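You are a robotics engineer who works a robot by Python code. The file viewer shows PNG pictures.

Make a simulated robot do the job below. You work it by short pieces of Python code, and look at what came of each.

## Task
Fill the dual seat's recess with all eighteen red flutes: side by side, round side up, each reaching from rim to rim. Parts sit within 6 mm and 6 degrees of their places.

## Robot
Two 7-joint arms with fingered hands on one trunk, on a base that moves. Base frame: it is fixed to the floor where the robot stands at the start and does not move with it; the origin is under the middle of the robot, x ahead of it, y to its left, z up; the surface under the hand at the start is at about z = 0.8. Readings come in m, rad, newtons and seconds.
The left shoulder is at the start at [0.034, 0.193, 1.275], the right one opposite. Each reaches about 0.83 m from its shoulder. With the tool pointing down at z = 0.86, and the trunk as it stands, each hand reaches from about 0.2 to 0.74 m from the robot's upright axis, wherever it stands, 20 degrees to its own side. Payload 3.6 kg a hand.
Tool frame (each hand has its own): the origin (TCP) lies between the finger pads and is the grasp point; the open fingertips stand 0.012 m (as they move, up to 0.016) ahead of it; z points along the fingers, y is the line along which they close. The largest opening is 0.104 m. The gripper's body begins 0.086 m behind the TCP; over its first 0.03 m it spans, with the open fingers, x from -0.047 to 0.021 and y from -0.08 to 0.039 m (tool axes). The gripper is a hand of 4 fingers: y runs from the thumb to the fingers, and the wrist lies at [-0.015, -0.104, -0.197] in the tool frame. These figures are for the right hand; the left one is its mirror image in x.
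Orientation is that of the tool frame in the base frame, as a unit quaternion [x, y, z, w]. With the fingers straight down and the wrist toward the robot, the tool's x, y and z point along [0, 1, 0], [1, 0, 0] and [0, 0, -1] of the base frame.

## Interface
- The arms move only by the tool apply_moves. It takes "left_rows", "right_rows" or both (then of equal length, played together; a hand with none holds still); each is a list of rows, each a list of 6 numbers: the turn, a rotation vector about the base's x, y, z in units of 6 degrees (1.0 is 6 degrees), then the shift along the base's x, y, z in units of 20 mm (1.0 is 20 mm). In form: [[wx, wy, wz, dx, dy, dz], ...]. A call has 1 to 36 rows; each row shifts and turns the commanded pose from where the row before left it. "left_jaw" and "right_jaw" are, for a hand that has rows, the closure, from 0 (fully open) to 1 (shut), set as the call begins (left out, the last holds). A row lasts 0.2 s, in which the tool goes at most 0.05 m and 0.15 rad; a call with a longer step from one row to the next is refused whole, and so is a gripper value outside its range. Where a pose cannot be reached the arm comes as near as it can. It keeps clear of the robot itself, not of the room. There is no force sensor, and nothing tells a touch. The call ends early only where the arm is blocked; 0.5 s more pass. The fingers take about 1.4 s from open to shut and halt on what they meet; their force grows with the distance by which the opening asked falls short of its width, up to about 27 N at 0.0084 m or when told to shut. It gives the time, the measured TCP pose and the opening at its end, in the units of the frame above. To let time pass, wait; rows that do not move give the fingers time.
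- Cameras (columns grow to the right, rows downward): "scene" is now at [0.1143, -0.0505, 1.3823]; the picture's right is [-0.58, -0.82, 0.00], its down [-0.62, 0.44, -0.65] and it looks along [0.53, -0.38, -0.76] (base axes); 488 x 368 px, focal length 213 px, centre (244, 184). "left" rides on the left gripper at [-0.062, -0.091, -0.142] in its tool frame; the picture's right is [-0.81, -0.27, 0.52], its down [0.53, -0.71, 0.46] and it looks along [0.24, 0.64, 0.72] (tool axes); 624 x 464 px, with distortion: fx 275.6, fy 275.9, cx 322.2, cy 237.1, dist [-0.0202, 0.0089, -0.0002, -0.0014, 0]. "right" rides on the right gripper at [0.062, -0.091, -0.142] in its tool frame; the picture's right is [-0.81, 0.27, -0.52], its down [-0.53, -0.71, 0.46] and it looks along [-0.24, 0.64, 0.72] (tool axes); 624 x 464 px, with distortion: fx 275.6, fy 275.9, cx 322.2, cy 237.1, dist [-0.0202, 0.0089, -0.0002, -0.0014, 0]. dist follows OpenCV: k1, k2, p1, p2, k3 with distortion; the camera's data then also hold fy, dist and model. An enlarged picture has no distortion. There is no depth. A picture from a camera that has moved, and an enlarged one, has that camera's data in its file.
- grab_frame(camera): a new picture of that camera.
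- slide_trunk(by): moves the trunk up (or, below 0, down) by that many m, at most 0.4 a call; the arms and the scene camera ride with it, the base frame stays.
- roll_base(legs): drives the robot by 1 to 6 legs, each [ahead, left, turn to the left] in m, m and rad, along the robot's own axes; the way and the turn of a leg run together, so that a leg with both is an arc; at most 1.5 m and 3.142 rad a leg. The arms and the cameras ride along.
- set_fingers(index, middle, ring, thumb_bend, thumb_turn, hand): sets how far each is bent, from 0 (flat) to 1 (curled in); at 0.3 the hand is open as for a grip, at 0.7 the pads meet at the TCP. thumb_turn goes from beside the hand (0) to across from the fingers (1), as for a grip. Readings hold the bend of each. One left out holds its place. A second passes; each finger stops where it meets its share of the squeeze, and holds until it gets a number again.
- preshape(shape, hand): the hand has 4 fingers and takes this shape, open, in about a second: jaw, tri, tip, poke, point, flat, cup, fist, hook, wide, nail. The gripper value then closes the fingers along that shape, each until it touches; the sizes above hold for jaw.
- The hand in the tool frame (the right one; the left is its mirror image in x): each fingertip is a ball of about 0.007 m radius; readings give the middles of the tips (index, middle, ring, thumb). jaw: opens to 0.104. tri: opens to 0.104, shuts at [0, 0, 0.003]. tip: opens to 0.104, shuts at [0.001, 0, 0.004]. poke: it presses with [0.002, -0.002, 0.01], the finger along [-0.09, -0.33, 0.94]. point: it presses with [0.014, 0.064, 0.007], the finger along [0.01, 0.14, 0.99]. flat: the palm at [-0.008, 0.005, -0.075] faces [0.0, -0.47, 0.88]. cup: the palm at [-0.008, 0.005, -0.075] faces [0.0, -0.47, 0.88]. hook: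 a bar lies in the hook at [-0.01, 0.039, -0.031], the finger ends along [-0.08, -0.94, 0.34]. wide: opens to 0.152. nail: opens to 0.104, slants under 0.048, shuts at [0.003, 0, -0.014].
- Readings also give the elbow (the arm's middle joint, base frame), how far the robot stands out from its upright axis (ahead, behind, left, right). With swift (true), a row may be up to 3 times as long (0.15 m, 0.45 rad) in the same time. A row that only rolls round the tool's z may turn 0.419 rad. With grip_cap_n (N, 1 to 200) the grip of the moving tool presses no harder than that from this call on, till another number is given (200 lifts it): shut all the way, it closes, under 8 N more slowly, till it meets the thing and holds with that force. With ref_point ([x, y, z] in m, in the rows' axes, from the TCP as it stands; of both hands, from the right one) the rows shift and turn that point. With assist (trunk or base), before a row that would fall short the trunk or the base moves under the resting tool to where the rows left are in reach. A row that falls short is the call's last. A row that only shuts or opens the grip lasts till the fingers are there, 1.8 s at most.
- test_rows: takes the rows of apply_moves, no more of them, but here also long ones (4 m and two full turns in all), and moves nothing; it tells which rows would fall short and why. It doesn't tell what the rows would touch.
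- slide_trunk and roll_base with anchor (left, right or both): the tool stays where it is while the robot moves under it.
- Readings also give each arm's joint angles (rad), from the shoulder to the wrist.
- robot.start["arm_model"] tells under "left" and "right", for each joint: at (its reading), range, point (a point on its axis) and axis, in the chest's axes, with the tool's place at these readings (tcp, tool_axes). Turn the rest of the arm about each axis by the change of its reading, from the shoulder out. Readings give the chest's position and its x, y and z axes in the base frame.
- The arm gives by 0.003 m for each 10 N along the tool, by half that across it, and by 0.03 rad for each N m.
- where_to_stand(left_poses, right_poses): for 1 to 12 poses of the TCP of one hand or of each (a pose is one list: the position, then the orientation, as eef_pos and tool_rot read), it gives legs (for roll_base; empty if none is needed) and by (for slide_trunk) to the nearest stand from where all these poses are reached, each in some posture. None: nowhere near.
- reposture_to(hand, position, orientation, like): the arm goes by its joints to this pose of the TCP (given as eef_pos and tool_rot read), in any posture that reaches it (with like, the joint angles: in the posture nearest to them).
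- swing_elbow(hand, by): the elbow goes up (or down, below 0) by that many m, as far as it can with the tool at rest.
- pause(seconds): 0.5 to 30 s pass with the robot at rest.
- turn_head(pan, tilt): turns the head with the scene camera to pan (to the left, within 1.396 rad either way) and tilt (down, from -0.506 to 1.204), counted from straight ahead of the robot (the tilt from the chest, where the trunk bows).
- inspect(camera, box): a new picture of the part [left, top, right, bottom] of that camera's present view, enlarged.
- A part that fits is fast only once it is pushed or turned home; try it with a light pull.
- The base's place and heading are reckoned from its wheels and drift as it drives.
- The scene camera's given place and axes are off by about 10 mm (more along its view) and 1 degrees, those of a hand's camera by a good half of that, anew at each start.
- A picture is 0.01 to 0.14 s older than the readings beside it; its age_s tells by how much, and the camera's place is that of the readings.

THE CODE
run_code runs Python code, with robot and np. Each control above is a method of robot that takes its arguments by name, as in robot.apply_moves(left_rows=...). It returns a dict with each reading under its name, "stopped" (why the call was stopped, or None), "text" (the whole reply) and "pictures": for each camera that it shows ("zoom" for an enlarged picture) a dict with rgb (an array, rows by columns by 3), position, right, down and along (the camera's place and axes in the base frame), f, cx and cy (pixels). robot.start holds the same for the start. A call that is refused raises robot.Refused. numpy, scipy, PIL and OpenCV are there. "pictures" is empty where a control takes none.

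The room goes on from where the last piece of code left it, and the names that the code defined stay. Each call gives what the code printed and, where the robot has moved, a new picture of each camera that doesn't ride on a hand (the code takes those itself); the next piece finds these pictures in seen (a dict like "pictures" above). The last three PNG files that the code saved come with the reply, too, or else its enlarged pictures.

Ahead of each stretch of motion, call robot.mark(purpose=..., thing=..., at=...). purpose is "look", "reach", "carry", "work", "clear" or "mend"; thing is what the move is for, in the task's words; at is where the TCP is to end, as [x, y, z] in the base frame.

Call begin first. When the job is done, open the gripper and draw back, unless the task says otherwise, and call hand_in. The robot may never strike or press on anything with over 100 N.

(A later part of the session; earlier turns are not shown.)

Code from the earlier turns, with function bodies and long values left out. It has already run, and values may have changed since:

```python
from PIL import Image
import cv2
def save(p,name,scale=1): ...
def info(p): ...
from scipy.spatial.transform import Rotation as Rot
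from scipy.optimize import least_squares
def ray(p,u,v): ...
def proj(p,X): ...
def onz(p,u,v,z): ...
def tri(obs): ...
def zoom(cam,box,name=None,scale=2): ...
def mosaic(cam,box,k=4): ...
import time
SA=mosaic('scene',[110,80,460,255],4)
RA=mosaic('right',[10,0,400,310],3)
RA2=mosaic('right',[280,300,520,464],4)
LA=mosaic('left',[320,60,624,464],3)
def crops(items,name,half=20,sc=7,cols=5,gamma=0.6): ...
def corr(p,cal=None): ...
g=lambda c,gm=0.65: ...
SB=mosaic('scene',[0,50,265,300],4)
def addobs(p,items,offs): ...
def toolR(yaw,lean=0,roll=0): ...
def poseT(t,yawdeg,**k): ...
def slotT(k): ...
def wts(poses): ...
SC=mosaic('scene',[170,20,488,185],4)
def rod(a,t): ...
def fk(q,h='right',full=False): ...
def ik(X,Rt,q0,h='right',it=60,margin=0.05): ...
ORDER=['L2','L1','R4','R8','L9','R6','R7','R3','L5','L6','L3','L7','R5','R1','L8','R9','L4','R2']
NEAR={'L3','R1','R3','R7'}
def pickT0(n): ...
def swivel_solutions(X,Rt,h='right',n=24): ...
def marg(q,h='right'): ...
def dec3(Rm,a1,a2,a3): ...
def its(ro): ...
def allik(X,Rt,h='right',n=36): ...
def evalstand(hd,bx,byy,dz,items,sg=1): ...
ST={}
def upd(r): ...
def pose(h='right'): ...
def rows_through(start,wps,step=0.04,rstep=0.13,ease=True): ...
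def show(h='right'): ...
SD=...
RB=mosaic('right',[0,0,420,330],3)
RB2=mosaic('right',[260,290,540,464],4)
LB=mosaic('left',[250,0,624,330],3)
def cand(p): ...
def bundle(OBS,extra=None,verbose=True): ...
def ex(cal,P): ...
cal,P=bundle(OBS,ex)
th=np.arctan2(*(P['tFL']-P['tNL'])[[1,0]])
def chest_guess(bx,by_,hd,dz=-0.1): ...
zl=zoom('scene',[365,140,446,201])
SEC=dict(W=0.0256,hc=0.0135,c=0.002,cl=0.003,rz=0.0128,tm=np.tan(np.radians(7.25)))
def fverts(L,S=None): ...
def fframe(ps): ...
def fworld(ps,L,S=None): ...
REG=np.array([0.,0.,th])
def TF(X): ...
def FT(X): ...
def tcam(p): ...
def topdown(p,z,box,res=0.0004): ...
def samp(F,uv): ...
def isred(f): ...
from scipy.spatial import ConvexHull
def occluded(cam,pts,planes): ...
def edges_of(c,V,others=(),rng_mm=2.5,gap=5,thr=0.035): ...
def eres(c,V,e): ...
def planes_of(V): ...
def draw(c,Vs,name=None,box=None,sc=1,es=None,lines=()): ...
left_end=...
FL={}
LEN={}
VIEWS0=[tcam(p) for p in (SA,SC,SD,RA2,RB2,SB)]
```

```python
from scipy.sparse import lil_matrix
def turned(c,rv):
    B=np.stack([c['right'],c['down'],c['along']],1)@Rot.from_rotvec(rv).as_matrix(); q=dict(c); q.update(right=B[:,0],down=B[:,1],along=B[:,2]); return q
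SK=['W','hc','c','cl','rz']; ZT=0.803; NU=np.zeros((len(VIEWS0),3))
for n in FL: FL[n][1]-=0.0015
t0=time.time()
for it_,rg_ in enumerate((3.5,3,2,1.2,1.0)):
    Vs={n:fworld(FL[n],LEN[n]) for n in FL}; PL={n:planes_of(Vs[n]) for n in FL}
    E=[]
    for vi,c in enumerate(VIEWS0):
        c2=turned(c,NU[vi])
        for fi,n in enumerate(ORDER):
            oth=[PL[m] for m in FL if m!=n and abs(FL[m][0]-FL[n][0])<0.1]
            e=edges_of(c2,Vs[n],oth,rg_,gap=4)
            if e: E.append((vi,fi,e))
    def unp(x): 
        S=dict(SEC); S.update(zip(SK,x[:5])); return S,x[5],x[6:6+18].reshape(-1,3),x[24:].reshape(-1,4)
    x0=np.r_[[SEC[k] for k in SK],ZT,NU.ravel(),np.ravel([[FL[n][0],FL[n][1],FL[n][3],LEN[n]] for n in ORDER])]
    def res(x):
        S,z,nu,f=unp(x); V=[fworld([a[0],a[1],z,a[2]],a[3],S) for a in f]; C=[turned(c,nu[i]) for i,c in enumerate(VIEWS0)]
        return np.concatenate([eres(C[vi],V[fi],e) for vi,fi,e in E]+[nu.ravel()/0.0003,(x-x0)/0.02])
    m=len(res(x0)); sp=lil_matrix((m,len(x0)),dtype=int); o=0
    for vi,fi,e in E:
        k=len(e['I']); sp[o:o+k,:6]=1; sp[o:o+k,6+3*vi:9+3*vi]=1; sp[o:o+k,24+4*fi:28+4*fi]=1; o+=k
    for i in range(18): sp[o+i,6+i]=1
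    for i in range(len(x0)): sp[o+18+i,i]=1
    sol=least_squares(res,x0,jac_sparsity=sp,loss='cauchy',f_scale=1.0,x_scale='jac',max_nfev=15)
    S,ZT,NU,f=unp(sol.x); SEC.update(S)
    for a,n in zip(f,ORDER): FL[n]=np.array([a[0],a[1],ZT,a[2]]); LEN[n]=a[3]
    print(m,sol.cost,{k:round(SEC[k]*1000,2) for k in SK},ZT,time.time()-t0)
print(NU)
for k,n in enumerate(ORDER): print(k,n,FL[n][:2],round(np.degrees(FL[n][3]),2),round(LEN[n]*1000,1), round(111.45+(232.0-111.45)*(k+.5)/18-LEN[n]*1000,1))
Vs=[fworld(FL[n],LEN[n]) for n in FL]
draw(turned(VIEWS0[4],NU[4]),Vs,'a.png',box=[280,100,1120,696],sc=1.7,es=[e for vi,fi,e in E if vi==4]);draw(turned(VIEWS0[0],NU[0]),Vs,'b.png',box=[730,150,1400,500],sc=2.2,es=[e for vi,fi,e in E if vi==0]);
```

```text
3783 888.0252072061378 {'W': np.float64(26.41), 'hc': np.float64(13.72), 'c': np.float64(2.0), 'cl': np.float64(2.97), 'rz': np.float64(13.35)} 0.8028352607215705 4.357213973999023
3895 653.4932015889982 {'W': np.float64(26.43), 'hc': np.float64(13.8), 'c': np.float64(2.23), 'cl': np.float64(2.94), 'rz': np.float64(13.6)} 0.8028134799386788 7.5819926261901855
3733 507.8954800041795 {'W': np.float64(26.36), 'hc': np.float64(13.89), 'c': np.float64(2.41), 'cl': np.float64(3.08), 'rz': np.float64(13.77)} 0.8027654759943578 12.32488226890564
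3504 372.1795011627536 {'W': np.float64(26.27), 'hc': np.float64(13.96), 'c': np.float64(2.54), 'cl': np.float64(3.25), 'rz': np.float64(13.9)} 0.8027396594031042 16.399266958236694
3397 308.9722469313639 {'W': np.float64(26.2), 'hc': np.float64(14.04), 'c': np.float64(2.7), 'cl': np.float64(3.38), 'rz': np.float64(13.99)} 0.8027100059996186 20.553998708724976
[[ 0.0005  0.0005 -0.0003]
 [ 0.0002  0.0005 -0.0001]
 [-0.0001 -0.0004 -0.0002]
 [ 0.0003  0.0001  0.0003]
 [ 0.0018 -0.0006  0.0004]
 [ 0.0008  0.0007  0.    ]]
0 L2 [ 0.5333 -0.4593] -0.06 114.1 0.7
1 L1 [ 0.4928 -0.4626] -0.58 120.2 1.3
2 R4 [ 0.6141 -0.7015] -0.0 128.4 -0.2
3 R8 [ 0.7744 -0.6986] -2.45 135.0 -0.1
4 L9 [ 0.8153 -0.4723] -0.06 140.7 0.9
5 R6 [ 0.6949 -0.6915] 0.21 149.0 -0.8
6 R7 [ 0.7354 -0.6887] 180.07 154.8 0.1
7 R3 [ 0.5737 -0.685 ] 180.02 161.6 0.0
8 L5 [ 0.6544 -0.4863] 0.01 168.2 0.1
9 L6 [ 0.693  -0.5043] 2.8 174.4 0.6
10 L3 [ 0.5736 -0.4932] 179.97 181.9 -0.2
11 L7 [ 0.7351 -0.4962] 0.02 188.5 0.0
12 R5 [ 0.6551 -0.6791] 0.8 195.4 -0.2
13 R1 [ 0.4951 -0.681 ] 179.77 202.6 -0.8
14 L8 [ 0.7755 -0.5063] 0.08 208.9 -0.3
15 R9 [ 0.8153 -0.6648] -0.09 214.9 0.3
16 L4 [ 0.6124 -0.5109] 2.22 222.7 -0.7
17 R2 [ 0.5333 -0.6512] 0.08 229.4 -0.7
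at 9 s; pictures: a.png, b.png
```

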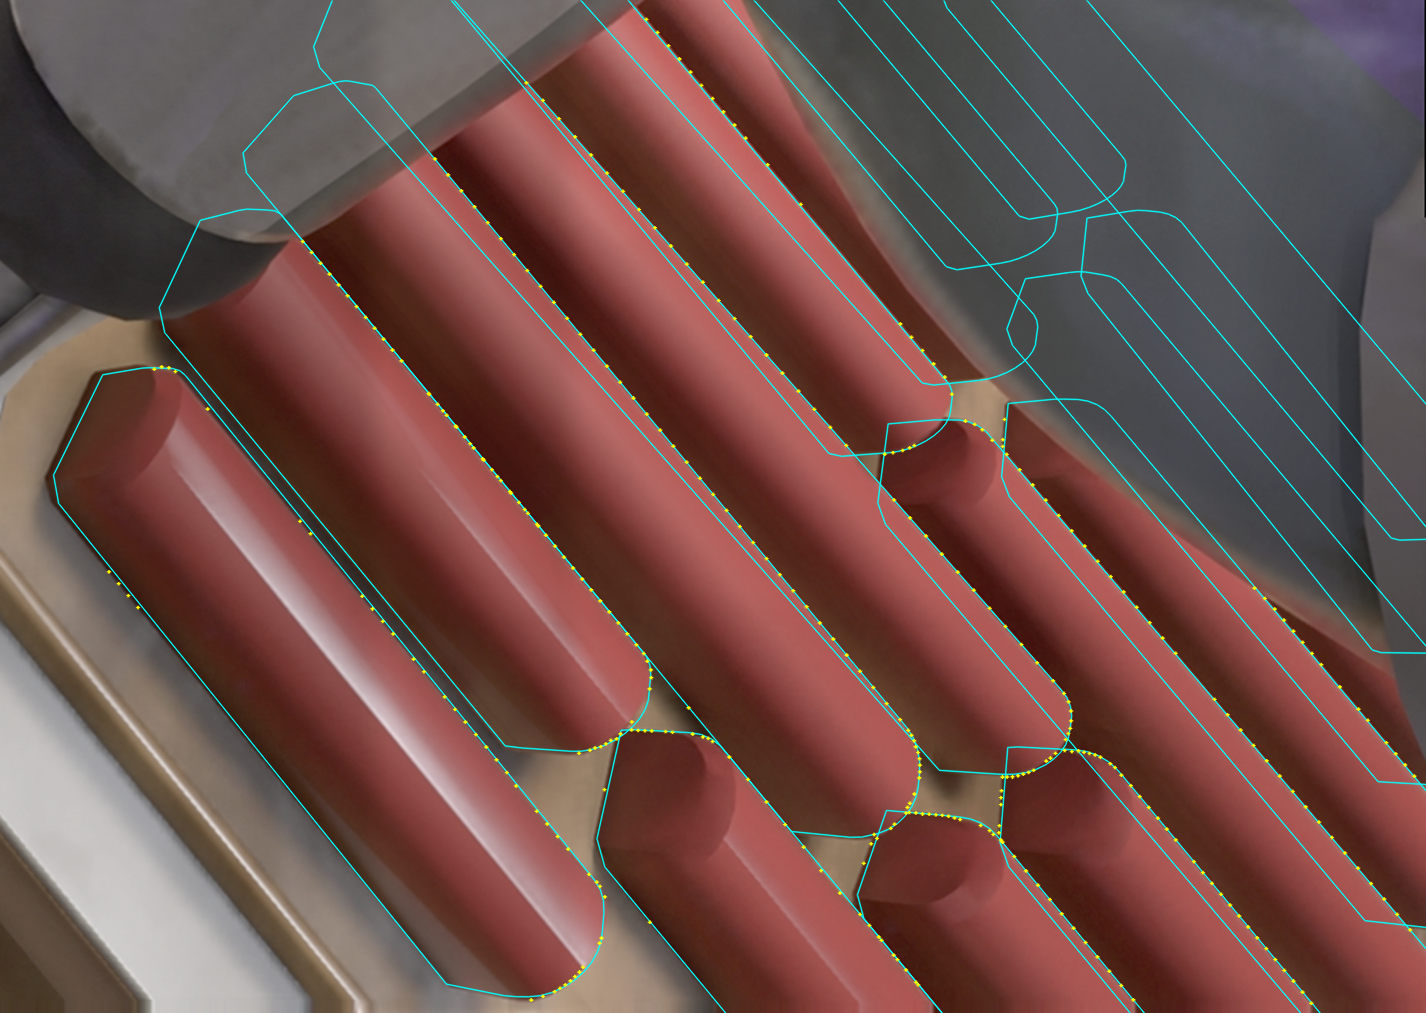

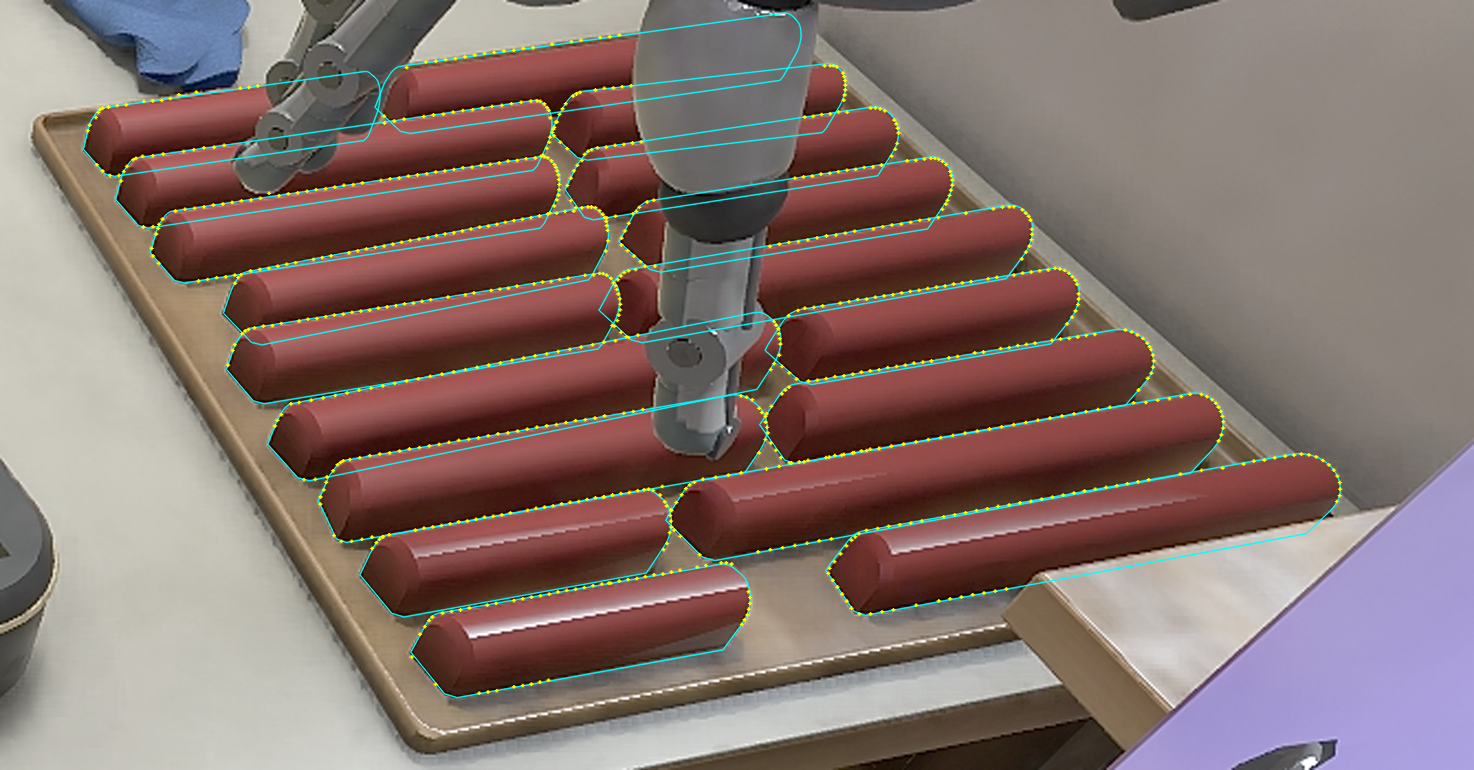

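```python
def tcam(p):
    c=corr(p); Rz=rod([0,0,1],-REG[2]); c.update(position=TF(c['position']),right=Rz@c['right'],down=Rz@c['down'],along=Rz@c['along'])
    if 'lin' not in p:
        p['lin']=cv2.GaussianBlur(p['rgb'].astype(np.float32),(0,0),0.7)
    c['lin']=p['lin']; return c
def isred(f): 
    f=np.log(f+10); return (f[...,0]-f[...,1]>0.3)&(f[...,1]-f[...,2]<0.75*(f[...,0]-f[...,1]))
def isfoam(f): return (f[...,1]>70)&(f[...,1]>1.17*f[...,2])&(f[...,0]<1.25*f[...,1])
def search(c,X,N,rng_mm,thr,Wt):
    U=proj(c,X); sc=c['f']/((X-c['position'])@c['along'])*0.001
    K=max(2.,rng_mm*np.median(sc)); s=np.arange(-K-1,K+1.01,0.5); Tn=N[:,::-1]*[1,-1]
    prof=np.mean([samp(c['lin'],U[:,None]+s[None,:,None]*N[:,None]+o*Tn[:,None]) for o in (-1.2,0,1.2)],0)
    gr=prof[:,2:]-prof[:,:-2]; ch=gr-gr.mean(2,keepdims=True)
    G=np.sqrt((gr.mean(2))**2+3*(ch**2).sum(2))/(prof.mean((1,2))[:,None]+18); s2=s[1:-1]
    k=np.argmax((G*np.exp(-0.5*(s2/K)**2))[:,1:-1],1)+1; a=np.arange(len(k))
    g0,g1,g2=G[a,k-1],G[a,k],G[a,k+1]; pk=(g1>=g0)&(g1>=g2)&(g1>thr)
    off=s2[k]+0.25*(g0-g2)/np.minimum(g0-2*g1+g2,-1e-6)
    return U+np.clip(off,-K,K)[:,None]*N,pk,Wt*np.minimum(1,g1/0.1)/np.sqrt(0.25**2+(0.5/sc)**2)/sc,sc
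def inview(c,X):
    U=proj(c,X); H_,W_=c['rgb'].shape[:2]; Y=X-c['position']; z=Y@c['along']
    return (U[:,0]>8)&(U[:,0]<W_-8)&(U[:,1]>8)&(U[:,1]<H_-8)&(z>0.4*np.linalg.norm(Y,axis=1))
def edges_of(c,V,others=(),rng_mm=2.5,gap=5,thr=0.035):
    if ((V-c['position'])@c['along']).min()<0.03: return None
    uv=proj(c,V); hull=cv2.convexHull(uv.astype(np.float32),returnPoints=False)[:,0]; cen=uv[hull].mean(0)
    I=[];J=[];T=[];N=[];Wt=[]
    for i,j in zip(hull,np.roll(hull,-1)):
        e=uv[j]-uv[i]; l=np.linalg.norm(e)
        if l<0.8 or l>5000: continue
        n=np.array([e[1],-e[0]])/l
        if n@(uv[i]-cen)<0: n=-n
        m=int(min(40,max(1,round(l/gap))))
        for t in (np.arange(m)+.5)/m: I.append(i);J.append(j);T.append(t);N.append(n);Wt.append(min(1,l/m/gap)**.5)
    if len(I)<3: return None
    I,J,T,N,Wt=map(np.array,(I,J,T,N,Wt)); X=V[I]*(1-T[:,None])+V[J]*T[:,None]; ok=inview(c,X)
    for pl in others: ok&=~occluded(c['position'],X,pl)
    if ok.sum()<3: return None
    I,J,T,N,Wt,X=[a[ok] for a in (I,J,T,N,Wt,X)]
    Tg,pk,w,sc=search(c,X,N,rng_mm,thr,Wt)
    ok=pk&isred(samp(c['lin'],(Tg-3*N)[:,None])[:,0])&isred(samp(c['lin'],(Tg-6*N)[:,None])[:,0])
    if ok.sum()<3: return None
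    return dict(I=I[ok],J=J[ok],T=T[ok,None],N=N[ok],Tg=Tg[ok],w=w[ok],sc=sc[ok])
# the recess: centre of the narrow end, direction to the wide end, length, widths, rim and floor heights
a_=(TF(P['rNF'])+TF(P['rNN']))/2; b_=(TF(P['rWF'])+TF(P['rWN']))/2
SEAT=dict(x=a_[0],y=a_[1],a=np.arctan2(*(b_-a_)[[1,0]]),L=np.linalg.norm(b_-a_),w0=0.1114,w1=0.232,zr=0.8628,zf=0.8502)
def sframe(S=None):
    S=S or SEAT; return np.array([S['x'],S['y'],0]),np.array([np.cos(S['a']),np.sin(S['a']),0]),np.array([-np.sin(S['a']),np.cos(S['a']),0])
def sverts(S=None):
    S=S or SEAT; o,d,n=sframe(S); q=np.array([o+n*S['w0']/2,o-n*S['w0']/2,o+d*S['L']-n*S['w1']/2,o+d*S['L']+n*S['w1']/2])
    return np.r_[q+[0,0,S['zr']],q+[0,0,S['zf']]]
def seat_edges(c,V,others=(),rng_mm=3):
    cen=V[:4].mean(0); I=[];J=[];T=[];N=[];kind=[]
    for i in range(4):
        j=(i+1)%4; e=V[j]-V[i]; nin=np.cross([0,0,1],e); nin/=np.linalg.norm(nin)
        if nin@(cen-V[i])<0: nin=-nin
        dist=nin@(c['position']-V[i]); m=int(np.linalg.norm(e)/0.004)
        lst=[(0,0)] if dist<-0.01 else ([(4,0),(0,1)] if dist>0.06 else [])
        for o,kd in lst:
            for t in np.linspace(0.03,0.97,m):
                X=V[i+o]*(1-t)+V[j+o]*t
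                if not inview(c,X[None])[0]: continue
                u=proj(c,[X,X+e*0.002,X+nin*0.001]); tt=u[1]-u[0]; n=np.array([tt[1],-tt[0]])/np.linalg.norm(tt)
                if n@(u[2]-u[0])>0: n=-n
                I.append(i+o);J.append(j+o);T.append(t);N.append(n);kind.append(kd)
    if len(I)<3: return None
    I,J,T,N,kind=map(np.array,(I,J,T,N,kind)); X=V[I]*(1-T[:,None])+V[J]*T[:,None]; ok=np.ones(len(I),bool)
    for pl in others: ok&=~occluded(c['position'],X,pl)
    if rng_mm>1.6: ok&=kind==0
    if ok.sum()<3: return None
    I,J,T,N,kind,X=[a[ok] for a in (I,J,T,N,kind,X)]
    Tg,pk,w,sc=search(c,X,N,rng_mm,0.035,np.ones(len(I)))
    fi=samp(c['lin'],(Tg-3.5*N)[:,None])[:,0]; fo=samp(c['lin'],(Tg+3*N)[:,None])[:,0]
    ok=pk&np.where(kind==0,isfoam(fi)&(fo[:,1]<0.62*fi[:,1])&~isred(fo),(fi.max(1)<90)&(fo.max(1)<110)&~isred(fi)&~isred(fo))
    if ok.sum()<3: return None
    return dict(I=I[ok],J=J[ok],T=T[ok,None],N=N[ok],Tg=Tg[ok],w=w[ok],sc=sc[ok])
def gn(res,x0,n=4,eps=1e-6,robust=None):
    x=np.array(x0,float)
    for _ in range(n):
        r=res(x); Jm=np.stack([(res(x+eps*np.eye(len(x))[i])-r)/eps for i in range(len(x))],1)
        dx=np.zeros(len(x)); m=len(r) if robust is None else robust
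        for _2 in range(8):
            rr=r+Jm@dx; w=np.ones(len(r)); w[:m]=1/(1+rr[:m]**2)
            Hh=(Jm*w[:,None]).T@Jm; dx=-np.linalg.solve(Hh,(Jm*w[:,None]).T@r)
        x+=dx
    return x,np.sqrt(np.diag(np.linalg.inv(Hh))),res(x)
ALLV=[tcam(p) for p in (SA,SC,SD,RA2,RB2,SB,RA,RB,LA,LB)]; grp=[0,1,2,3,4,5,3,4,6,7]; NU=np.zeros((8,3)); TK=list(SEAT)
t0=time.time()
for rg_ in (2,1.5,1.2,1.2):
    Vs={n:fworld(FL[n],LEN[n]) for n in FL}; PL={n:planes_of(Vs[n]) for n in FL}; E=[]; ES=[]
    for vi,c in enumerate(ALLV):
        c2=turned(c,NU[grp[vi]]); e=seat_edges(c2,sverts(),(),rg_)
        if e: ES.append((vi,e))
        for fi,n in enumerate(ORDER if vi<6 else []):
            e=edges_of(c2,Vs[n],[PL[m] for m in FL if m!=n and abs(FL[m][0]-FL[n][0])<0.1],rg_,gap=4)
            if e: E.append((vi,fi,e))
    def unp(x): 
        S=dict(SEC); S.update(zip(SK,x[:5])); return S,x[5],x[6:30].reshape(-1,3),dict(zip(TK,x[30:38])),x[38:].reshape(-1,4)
    x0=np.r_[[SEC[k] for k in SK],ZT,NU.ravel(),[SEAT[k] for k in TK],np.ravel([[FL[n][0],FL[n][1],FL[n][3],LEN[n]] for n in ORDER])]
    def res(x):
        S,z,nu,T_,f=unp(x); V=[fworld([a[0],a[1],z,a[2]],a[3],S) for a in f]; C=[turned(c,nu[grp[i]]) for i,c in enumerate(ALLV)]; SV=sverts(T_)
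        return np.concatenate([eres(C[vi],V[fi],e) for vi,fi,e in E]+[eres(C[vi],SV,e) for vi,e in ES]+[nu.ravel()/0.0002,(x-x0)/0.02])
    x,sd,r_=gn(res,x0,n=1,robust=len(res(x0))-24-len(x0))
    S,ZT,NU,T_,f=unp(x); SEC.update(S); SEAT.update(T_)
    for a,n in zip(f,ORDER): FL[n]=np.array([a[0],a[1],ZT,a[2]]); LEN[n]=a[3]
    print(len(r_),np.median(abs(r_)),{k:round(float(SEC[k])*1000,2) for k in SK},ZT,{k:round(float(v),4) for k,v in SEAT.items()},time.time()-t0)
print(NU)
for k,n in enumerate(ORDER): print(k,n,FL[n][:2],round(np.degrees(FL[n][3]),2),round(LEN[n]*1000,1), round(1000*(SEAT['w0']+(SEAT['w1']-SEAT['w0'])*(k+.5)/18-LEN[n]),1))
Vs=[fworld(FL[n],LEN[n]) for n in FL]
draw(turned(ALLV[4],NU[4]),Vs,'a.png',box=[280,100,1120,696],sc=1.7,es=[e for vi,fi,e in E if vi==4]);draw(turned(ALLV[2],NU[2]),Vs,'b.png',es=[e for vi,e in ES if vi==2]);
```

```text
6113 0.19005216020920257 {'W': 25.81, 'hc': 14.32, 'c': 2.83, 'cl': 3.44, 'rz': 13.76} 0.805294834791606 {'x': 0.5684, 'y': 0.2423, 'a': -1.3995, 'L': 0.47, 'w0': 0.1114, 'w1': 0.232, 'zr': 0.8634, 'zf': 0.8508} 3.459815740585327
7575 0.16111903566306104 {'W': 25.75, 'hc': 14.54, 'c': 2.88, 'cl': 3.37, 'rz': 13.51} 0.8053223717871669 {'x': 0.5684, 'y': 0.2423, 'a': -1.3998, 'L': 0.4701, 'w0': 0.1116, 'w1': 0.2322, 'zr': 0.8637, 'zf': 0.8508} 6.576494455337524
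7568 0.14731900319735458 {'W': 25.73, 'hc': 14.63, 'c': 2.95, 'cl': 3.39, 'rz': 13.36} 0.8053685433869632 {'x': 0.5684, 'y': 0.2423, 'a': -1.3998, 'L': 0.4701, 'w0': 0.1115, 'w1': 0.2322, 'zr': 0.8637, 'zf': 0.8509} 9.825111389160156
7584 0.1464536214255613 {'W': 25.69, 'hc': 14.81, 'c': 2.94, 'cl': 3.35, 'rz': 13.15} 0.8053367709597165 {'x': 0.5684, 'y': 0.2423, 'a': -1.3998, 'L': 0.4701, 'w0': 0.1115, 'w1': 0.2322, 'zr': 0.8637, 'zf': 0.8509} 13.268036603927612
[[ 0.0003  0.0006  0.0001]
 [ 0.0003  0.0005  0.0003]
 [ 0.0002  0.0002  0.0002]
 [ 0.0003 -0.0007  0.001 ]
 [ 0.0004 -0.0008 -0.0007]
 [ 0.0004  0.0005  0.0003]
 [-0.0005  0.0006 -0.0003]
 [ 0.0004  0.0001  0.0005]]
0 L2 [ 0.5309 -0.4571] -0.03 114.8 0.1
1 L1 [ 0.4907 -0.4605] -0.16 121.2 0.4
2 R4 [ 0.6111 -0.6979] -0.04 127.6 0.7
3 R8 [ 0.7701 -0.6949] -2.84 134.5 0.5
4 L9 [ 0.8114 -0.47  ] -0.06 140.7 1.0
5 R6 [ 0.6914 -0.6877] -0.0 148.2 0.2
6 R7 [ 0.7314 -0.6847] 179.93 154.4 0.8
7 R3 [ 0.571  -0.6813] 179.91 160.8 1.0
8 L5 [ 0.6512 -0.4838] 0.01 168.3 0.2
9 L6 [ 0.6896 -0.5014] 2.72 175.0 0.2
10 L3 [ 0.5711 -0.4909] 179.99 181.9 0.0
11 L7 [ 0.7315 -0.4937] -0.07 188.0 0.6
12 R5 [ 0.6518 -0.6754] 0.8 194.7 0.6
13 R1 [ 0.4928 -0.6774] 179.82 201.3 0.7
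14 L8 [ 0.7716 -0.5038] -0.04 208.2 0.5
15 R9 [ 0.8114 -0.6618] -0.01 214.0 1.4
16 L4 [ 0.6095 -0.5084] 2.19 222.4 -0.2
17 R2 [ 0.5309 -0.6479] -0.01 227.9 1.0
at 9 s; pictures: a.png, b.png
```

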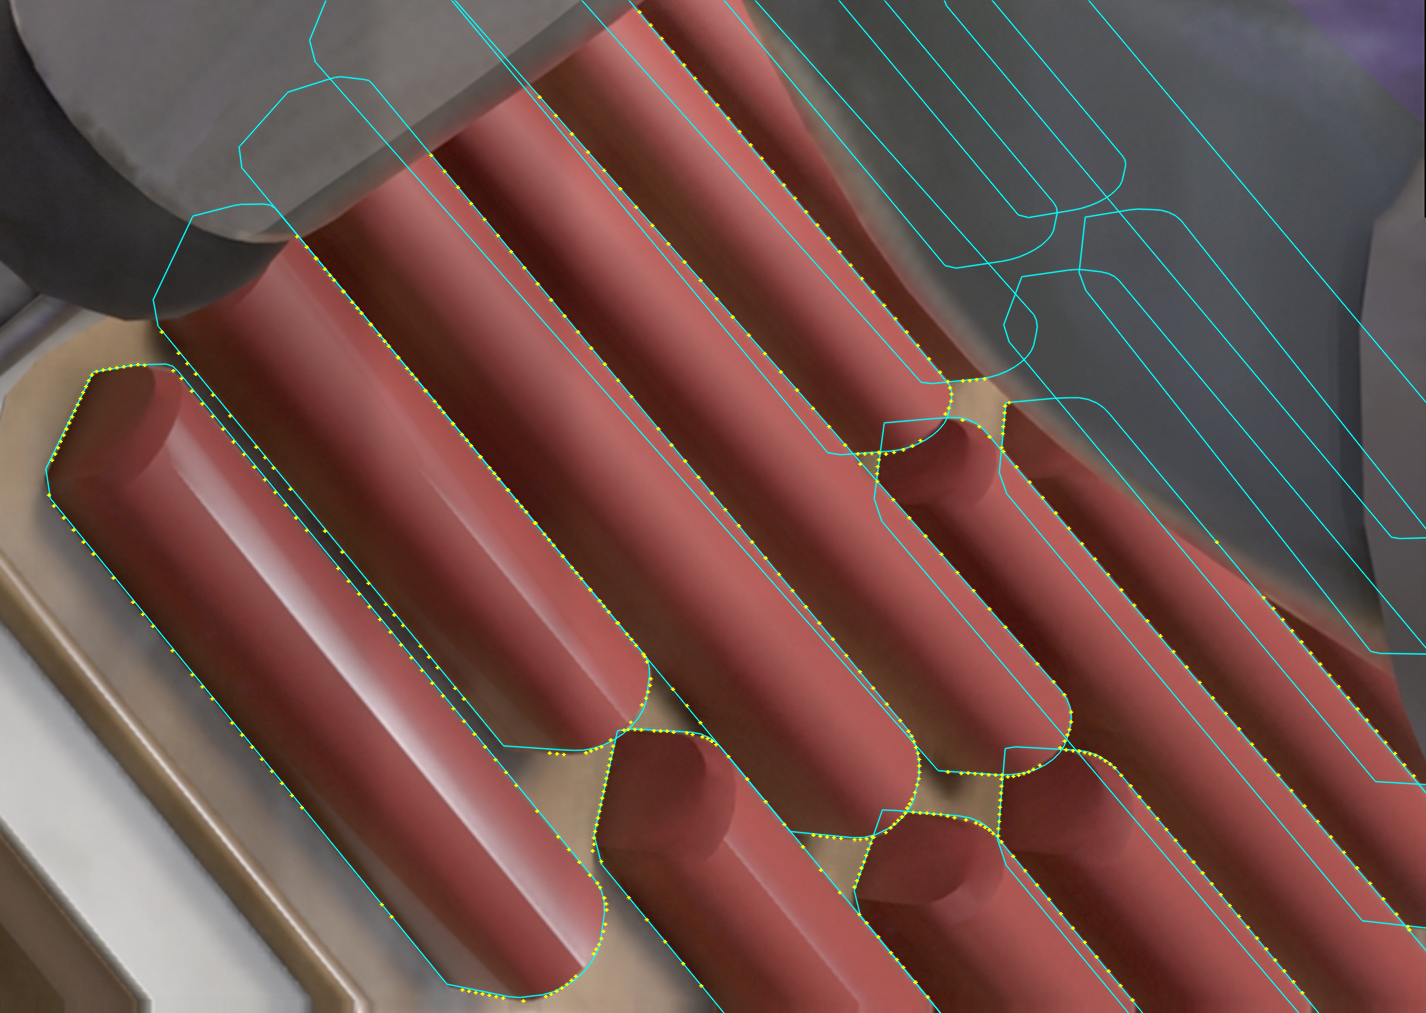

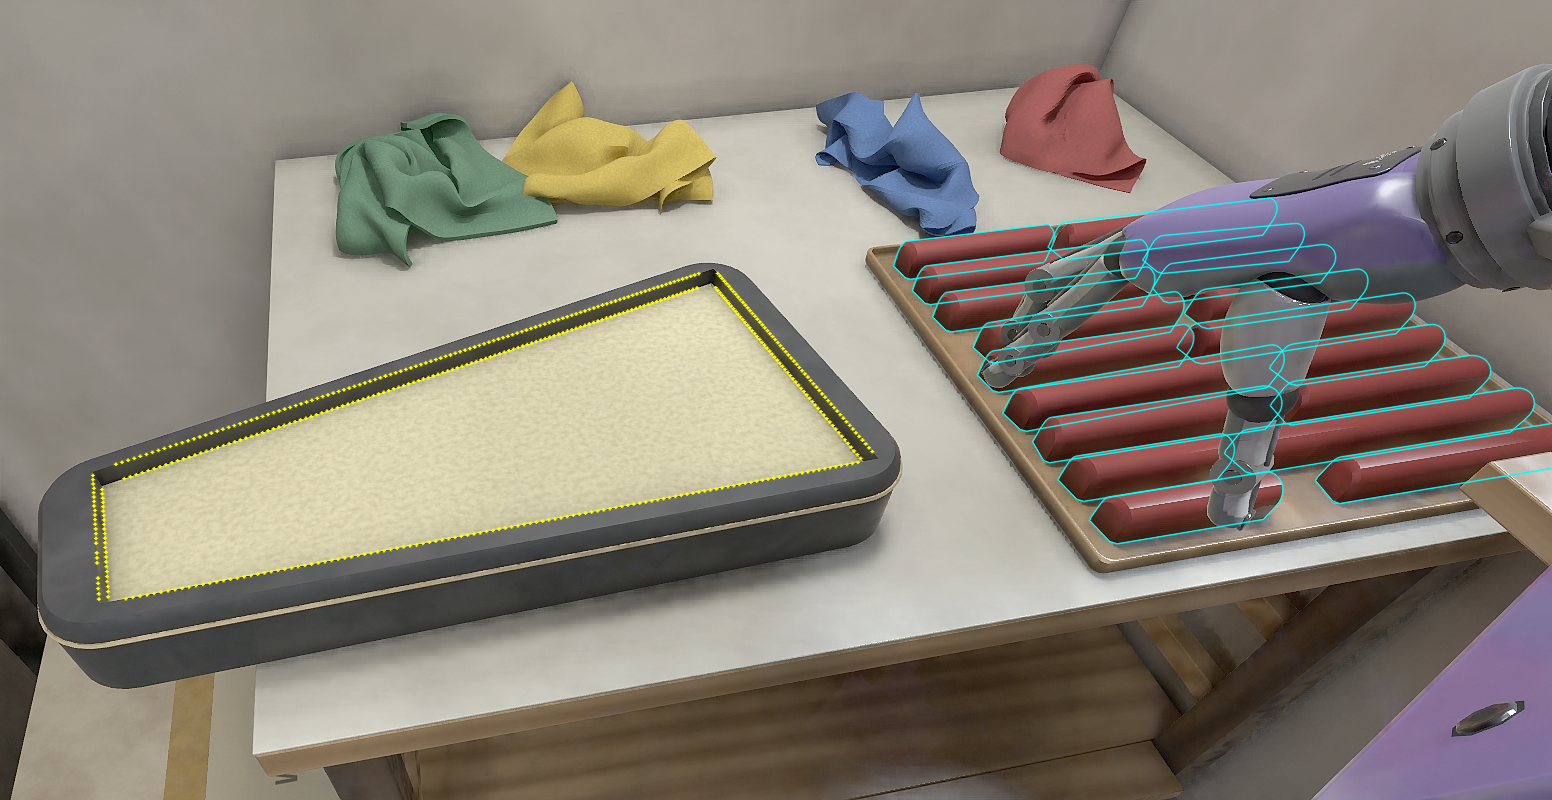

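```python
def leg_to(tx,ty,hd):
    bx,by_,h0=ST['robot x, y, heading']; G=FT([tx,ty,0]); dh=REG[2]+np.radians(hd)-h0
    d=(rod([0,0,1],-h0)@(G-[bx,by_,0]))[:2]
    V=np.array([[np.sin(dh),-(1-np.cos(dh))],[1-np.cos(dh),np.sin(dh)]])/dh if abs(dh)>1e-4 else np.eye(2)
    return [*map(float,np.linalg.solve(V,d)),float(dh)]
lg=leg_to(0.25,-0.085,35); print(lg)
robot.mark(purpose='reach',thing='the flutes on the tray',at=list(map(float,FT([0.731,-0.264,0.973]))))
r=upd(robot.roll_base(legs=[lg])); print(r['text'])
b=ST['robot x, y, heading']; print(TF([b[0],b[1],0]),np.degrees(b[2]-REG[2]))
SE=mosaic('scene',[60,0,488,260],3); cE=tcam(SE)
draw(cE,[fworld(FL[n],LEN[n]) for n in FL],'a.png',lines=[sverts()[[0,1,2,3,0]]]);
```

```text
[0.17809015997421035, -0.19423019879129572, 0.22083019356861766]
time: 12.2
left_eef_pos: [0.4215, 0.3375, 1.0307]
left_tool_rot: [0.914, 0.406, -0.002, -0.002]
left_opening: 0.1036
left_shape: jaw
left_bend: [0.3, 0.3, 0.3, 0.3, 0.97]
left_fingertips: [[-0.0066, 0.0582, 0.0032], [0.0104, 0.0589, 0.0042], [0.0282, 0.0605, 0.0006], [0.0006, -0.0588, 0.0014]]
left_joint angles: [1.478, 1.967, -1.004, 1.822, 2.365, -1.236, -1.159]
left_elbow: [0.0917, 0.3033, 1.2316]
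right_eef_pos: [0.5784, -0.5215, 0.9716]
right_tool_rot: [0.624, 0.781, 0.0, 0.0]
right_opening: 0.1038
right_shape: jaw
right_bend: [0.3, 0.3, 0.3, 0.3, 0.97]
right_fingertips: [[0.0063, 0.0572, 0.0032], [-0.0117, 0.0586, 0.0047], [-0.0285, 0.0586, 0.0005], [-0.0003, -0.0591, 0.0021]]
right_joint angles: [0.757, 2.532, -1.086, 2.409, 1.215, 0.089, 0.752]
right_elbow: [0.305, -0.5553, 1.4008]
trunk travel left (down, up): [-0.399, 0.137]
robot x, y, heading: [0.1993, -0.1752, 0.223]
stands out: [0.399, 0.26, 0.621, 0.517]
chest position: [0.2531, -0.1629, 1.1742]
chest axes: [[0.8579, 0.1954, -0.4752], [-0.2219, 0.9751, 0.0003], [0.4634, 0.1052, 0.8799]]
head pan, tilt: [-0.599, 0.902]
[ 0.2509 -0.0863  0.    ] 35.124320750878546
at 12 s; pictures: scene, a.png
```

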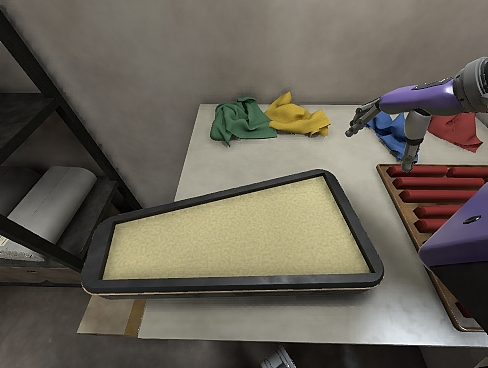

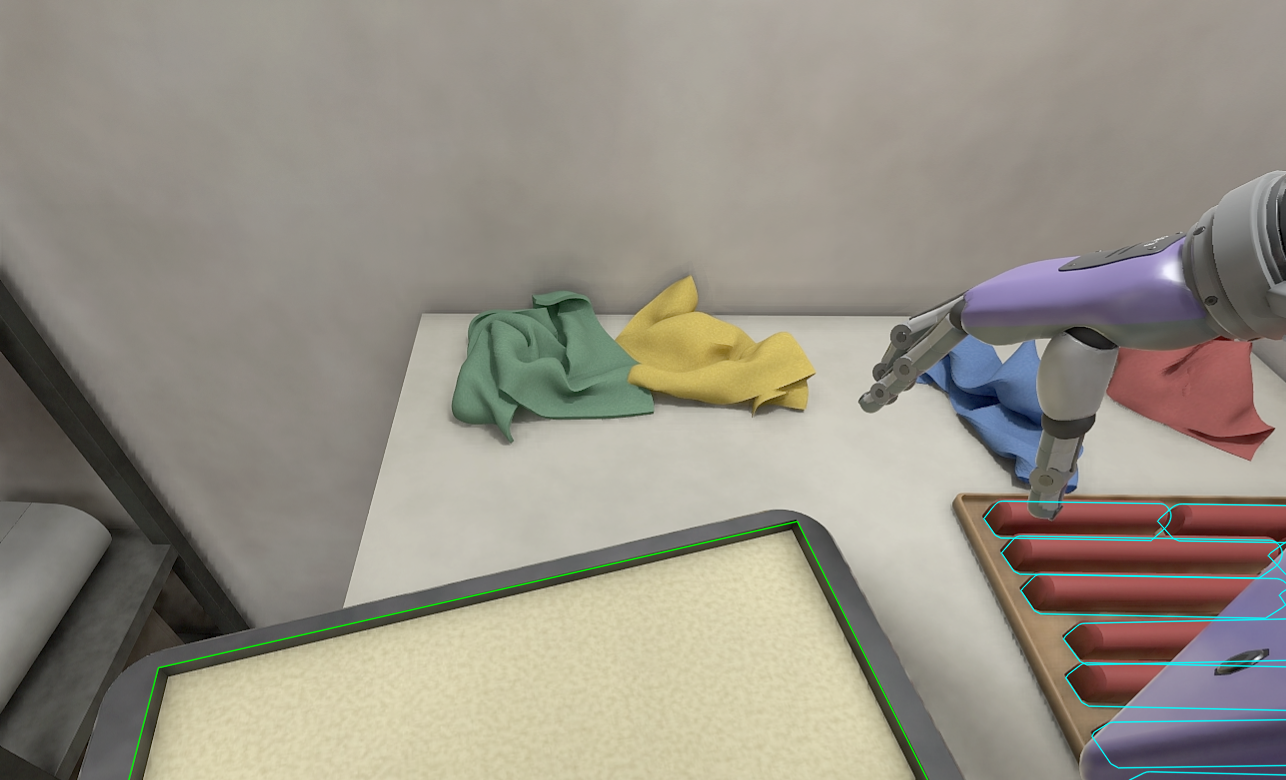

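```python
SE=mosaic('scene',[80,150,488,340],4); RE=mosaic('right',[0,0,624,464],2); LE=mosaic('left',[208,0,624,310],3)
def movecam(c,d):
    """camera of the table frame after the table frame is corrected by d=(x,y,z,turn) about the seat"""
    Rz=rod([0,0,1],d[3]); o=np.array([0.6,-0.1,0]); q=dict(c)
    q.update(position=Rz@(c['position']-o)+o+d[:3],right=Rz@c['right'],down=Rz@c['down'],along=Rz@c['along']); return q
TRAY=set(ORDER); PLACED=[]
def allV(names=None): return {n:fworld(FL[n],LEN[n]) for n in (names if names is not None else FL)}
def register(cs,use_fl=True,zfree=False,ranges=(4,2,1.2,1.2),d0=None):
    d=np.zeros(4) if d0 is None else np.array(d0); SV=sverts(); Vs=allV(); PL={n:planes_of(Vs[n]) for n in Vs}
    for rg_ in ranges:
        E=[]
        for c in cs:
            c2=movecam(c,d); e=seat_edges(c2,SV,[PL[n] for n in PLACED],rg_)
            if e: E.append((c,SV,e))
            for n in (TRAY if use_fl else []):
                e=edges_of(c2,Vs[n],[PL[m] for m in TRAY if m!=n and abs(FL[m][0]-FL[n][0])<0.1],rg_,gap=8)
                if e: E.append((c,Vs[n],e))
        res=lambda x:np.concatenate([eres(movecam(c,x),V,e) for c,V,e in E]+[x/np.array([.01,.01,.003 if zfree else 1e-5,.02])])
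        d,sd,r_=gn(res,d,n=2,robust=sum(len(e['I']) for _,_,e in E))
    return d,sd,len(r_),np.median(abs(r_))
for nm,p in (('scene',SE),('right',RE),('left',LE)):
    for zf in (False,True): print(nm,*register([tcam(p)],zfree=zf))
draw(tcam(RE),list(allV().values()),'a.png',lines=[sverts()[[0,1,2,3,0]]]); draw(tcam(LE),[],'b.png',lines=[sverts()[[0,1,2,3,0]]]);
```

```text
scene [-0.0015  0.0005  0.     -0.004 ] [0.     0.     0.     0.0001] 725 0.26958681440416926
scene [-0.0015  0.0006  0.0001 -0.004 ] [0.     0.     0.     0.0001] 727 0.258911637051342
right [-0.0012  0.002  -0.     -0.0036] [0.     0.0001 0.     0.0002] 246 0.2877295456432414
right [-0.0008  0.0022 -0.0008 -0.004 ] [0.0001 0.0001 0.0002 0.0002] 247 0.2068831599121902
left [-0.0024  0.0001  0.     -0.0042] [0.0001 0.0001 0.     0.0005] 270 0.06177662259533265
left [-0.0028  0.0003  0.0002 -0.0043] [0.0004 0.0002 0.0003 0.0005] 269 0.05193356113016325
at 12 s; pictures: a.png, b.png
```

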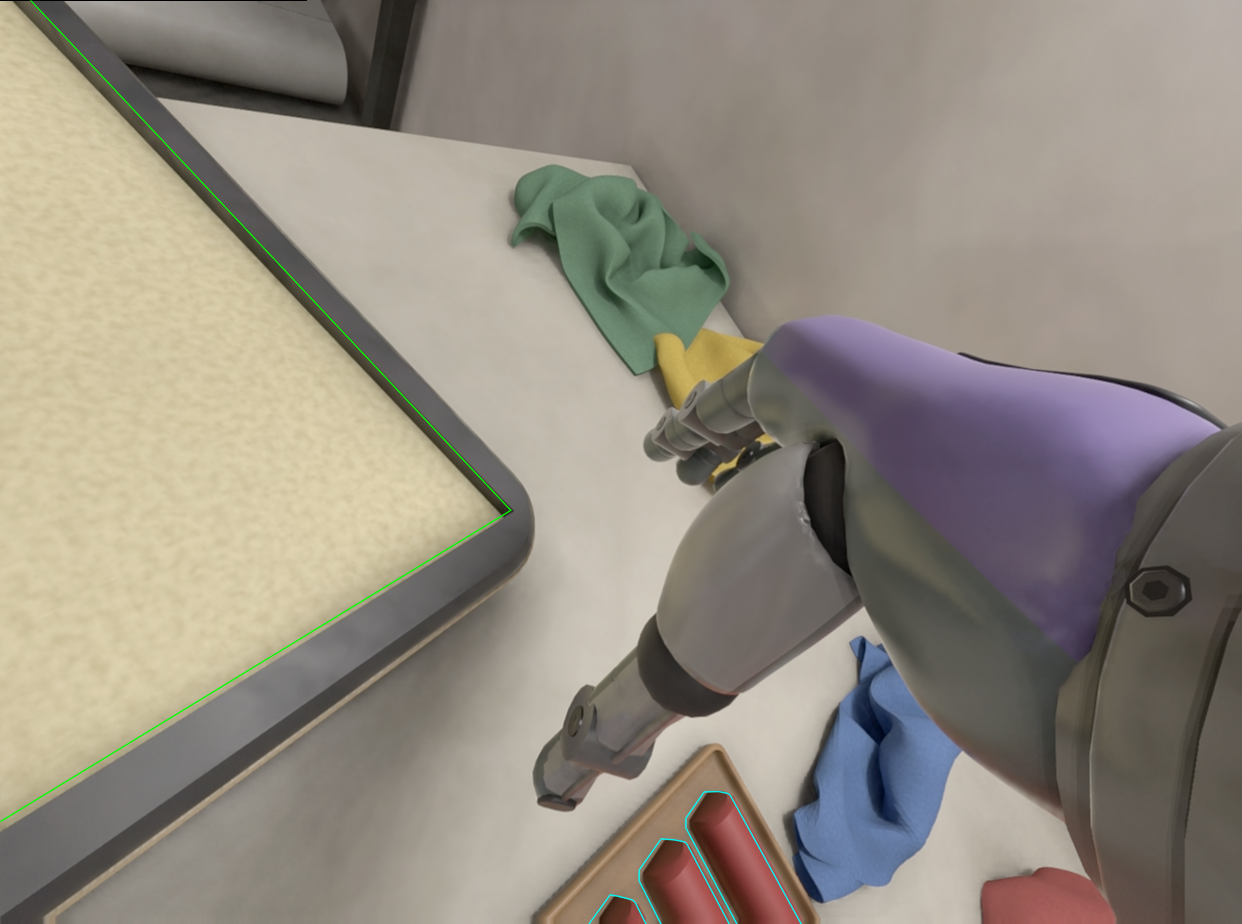

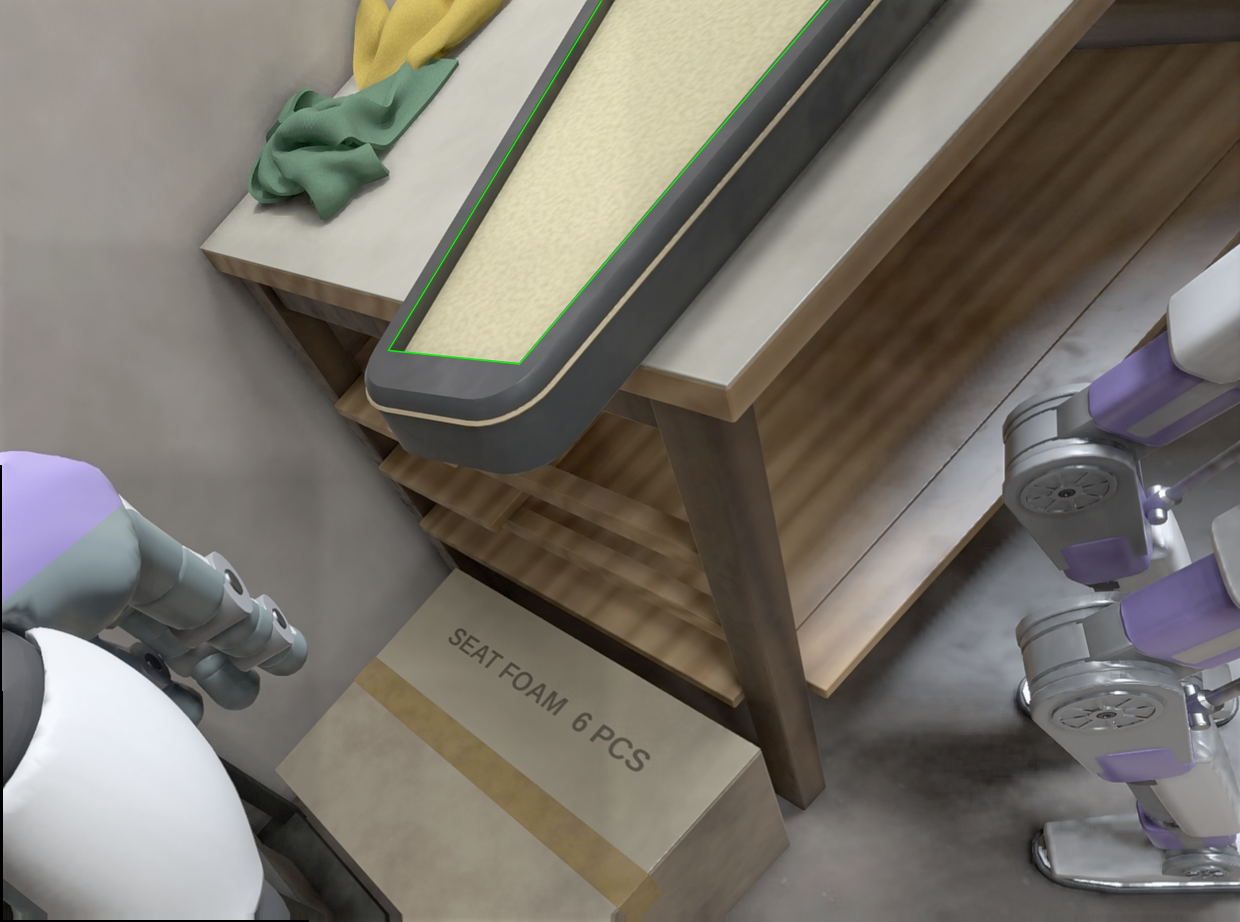

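```python
def apply_reg(d):
    global REG
    o=np.array([0.6,-0.1,0]); d3=np.array([d[0],d[1],0])
    r_=FT(o+rod([0,0,1],-d[3])@(-o-d3)); REG=np.array([r_[0],r_[1],REG[2]-d[3]])
apply_reg([-0.0013,0.0012,0,-0.004]); print(register([tcam(SE),tcam(RE)]))
def tpose():
    X,R=pose(); return TF(X),rod([0,0,1],-REG[2])@R
def B(X,R): return FT(X),rod([0,0,1],REG[2])@R
def TR(yawdeg,roll=0,lean=0): return toolR(np.radians(yawdeg),lean=np.radians(lean),roll=np.radians(roll))
def mark(p,t,X): robot.mark(purpose=p,thing=t,at=[round(float(v),4) for v in FT(X)])
def show():
    X,R=tpose(); print('t',ST['time'],'T',X,'yaw',round(np.degrees(np.arctan2(R[1,0],R[0,0]))-90,2),'z',R[:,2],'open',ST['right_opening'],'q',ST['right_joint angles'],'elbow',TF(ST['right_elbow']).round(2))
def go(wps,jaw=None,pre=0,post=0,test=True,**kw):
    step=kw.pop('step',0.04); rstep=kw.pop('rstep',0.13)
    rows=[[0.]*6]*pre+rows_through(pose(),[(*B(w[0],w[1]),*w[2:]) for w in wps],step=step,rstep=rstep)+[[0.]*6]*post
    if test:
        t=robot.test_rows(right_rows=rows)['text']
        if 'every row is in reach' not in t: raise RuntimeError(t)
    if jaw is not None: kw['right_jaw']=float(jaw)
    r=upd(robot.apply_moves(right_rows=rows,**kw)); show(); return r
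mark('reach','the shortest flute',[0.531,-0.457,0.88])
r=upd(robot.preshape(shape='tri',hand='right')); print(ST['right_fingertips'],ST['right_bend'],ST['right_opening'])
r=go([([0.70,-0.31,0.945],TR(15,5))],jaw=0.72,step=0.02,rstep=0.08); print(r['text'])
c=tcam(robot.grab_frame(camera='scene')['pictures']['scene']|{'cam':'scene'})
u,v=proj(c,tpose()[0]+[0,0,0.03])[0]; print(u,v)
u=min(u,488-50)
zf_=zoom('scene',[u-50,v-38,u+50,v+38]); zf_['cam']='scene'; Image.fromarray(g(cv2.resize(zf_['rgb'],None,fx=2.5,fy=2.5,interpolation=cv2.INTER_CUBIC))).save('a.png')
zr_=zoom('right',[220,200,440,365]); zr_['cam']='right'; Image.fromarray(g(cv2.resize(zr_['rgb'],None,fx=2,fy=2,interpolation=cv2.INTER_CUBIC))).save('b.png')
```

```text
(array([-0.0001, -0.0006,  0.    ,  0.    ]), array([0.    , 0.    , 0.    , 0.0001]), 849, np.float64(0.33978060442758656))
[[0.0076, 0.0579, 0.0029], [-0.0086, 0.0589, 0.0036], [-0.0243, -0.0074, -0.0523], [0.0003, -0.0598, 0.0018]] [0.31, 0.3, 0.93, 0.3, 0.97] 0.102
t 15.0 T [ 0.6997 -0.309   0.9437] yaw 14.96 z [-0.0849 -0.018  -0.9962] open 0.0292 q [1.175, 2.45, -1.339, 2.485, 1.082, -0.367, 0.949] elbow [ 0.44 -0.46  1.35]
time: 15.0
left_eef_pos: [0.4215, 0.3377, 1.0305]
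left_tool_rot: [0.914, 0.406, -0.002, -0.001]
left_opening: 0.1036
left_shape: jaw
left_bend: [0.3, 0.3, 0.3, 0.3, 0.97]
left_fingertips: [[-0.0066, 0.0582, 0.0032], [0.0104, 0.0589, 0.0042], [0.0282, 0.0605, 0.0006], [0.0006, -0.0588, 0.0014]]
left_joint angles: [1.478, 1.967, -1.004, 1.822, 2.365, -1.236, -1.159]
left_elbow: [0.0891, 0.3032, 1.2336]
right_eef_pos: [0.5313, -0.5534, 0.9437]
right_tool_rot: [0.749, 0.661, -0.027, -0.034]
right_opening: 0.0292
right_shape: tri
right_bend: [0.59, 0.59, 0.95, 0.59, 1.0]
right_fingertips: [[0.0088, 0.0219, 0.0034], [-0.0093, 0.0223, 0.004], [-0.0254, -0.0065, -0.0564], [-0.0004, -0.0228, 0.0031]]
right_joint angles: [1.175, 2.45, -1.339, 2.485, 1.082, -0.367, 0.949]
right_elbow: [0.2311, -0.5933, 1.3453]
right joints allow a turn about the tool's z of: [0.0, -4.887]
trunk travel left (down, up): [-0.399, 0.137]
robot x, y, heading: [0.1996, -0.1753, 0.223]
stands out: [0.399, 0.26, 0.621, 0.519]
chest position: [0.2531, -0.1626, 1.1742]
chest axes: [[0.858, 0.1953, -0.4751], [-0.222, 0.9751, 0.0], [0.4632, 0.1055, 0.8799]]
head pan, tilt: [-0.599, 0.902]
411.095685297116 159.14220305570387
at 15 s; pictures: scene, a.png, b.png
```

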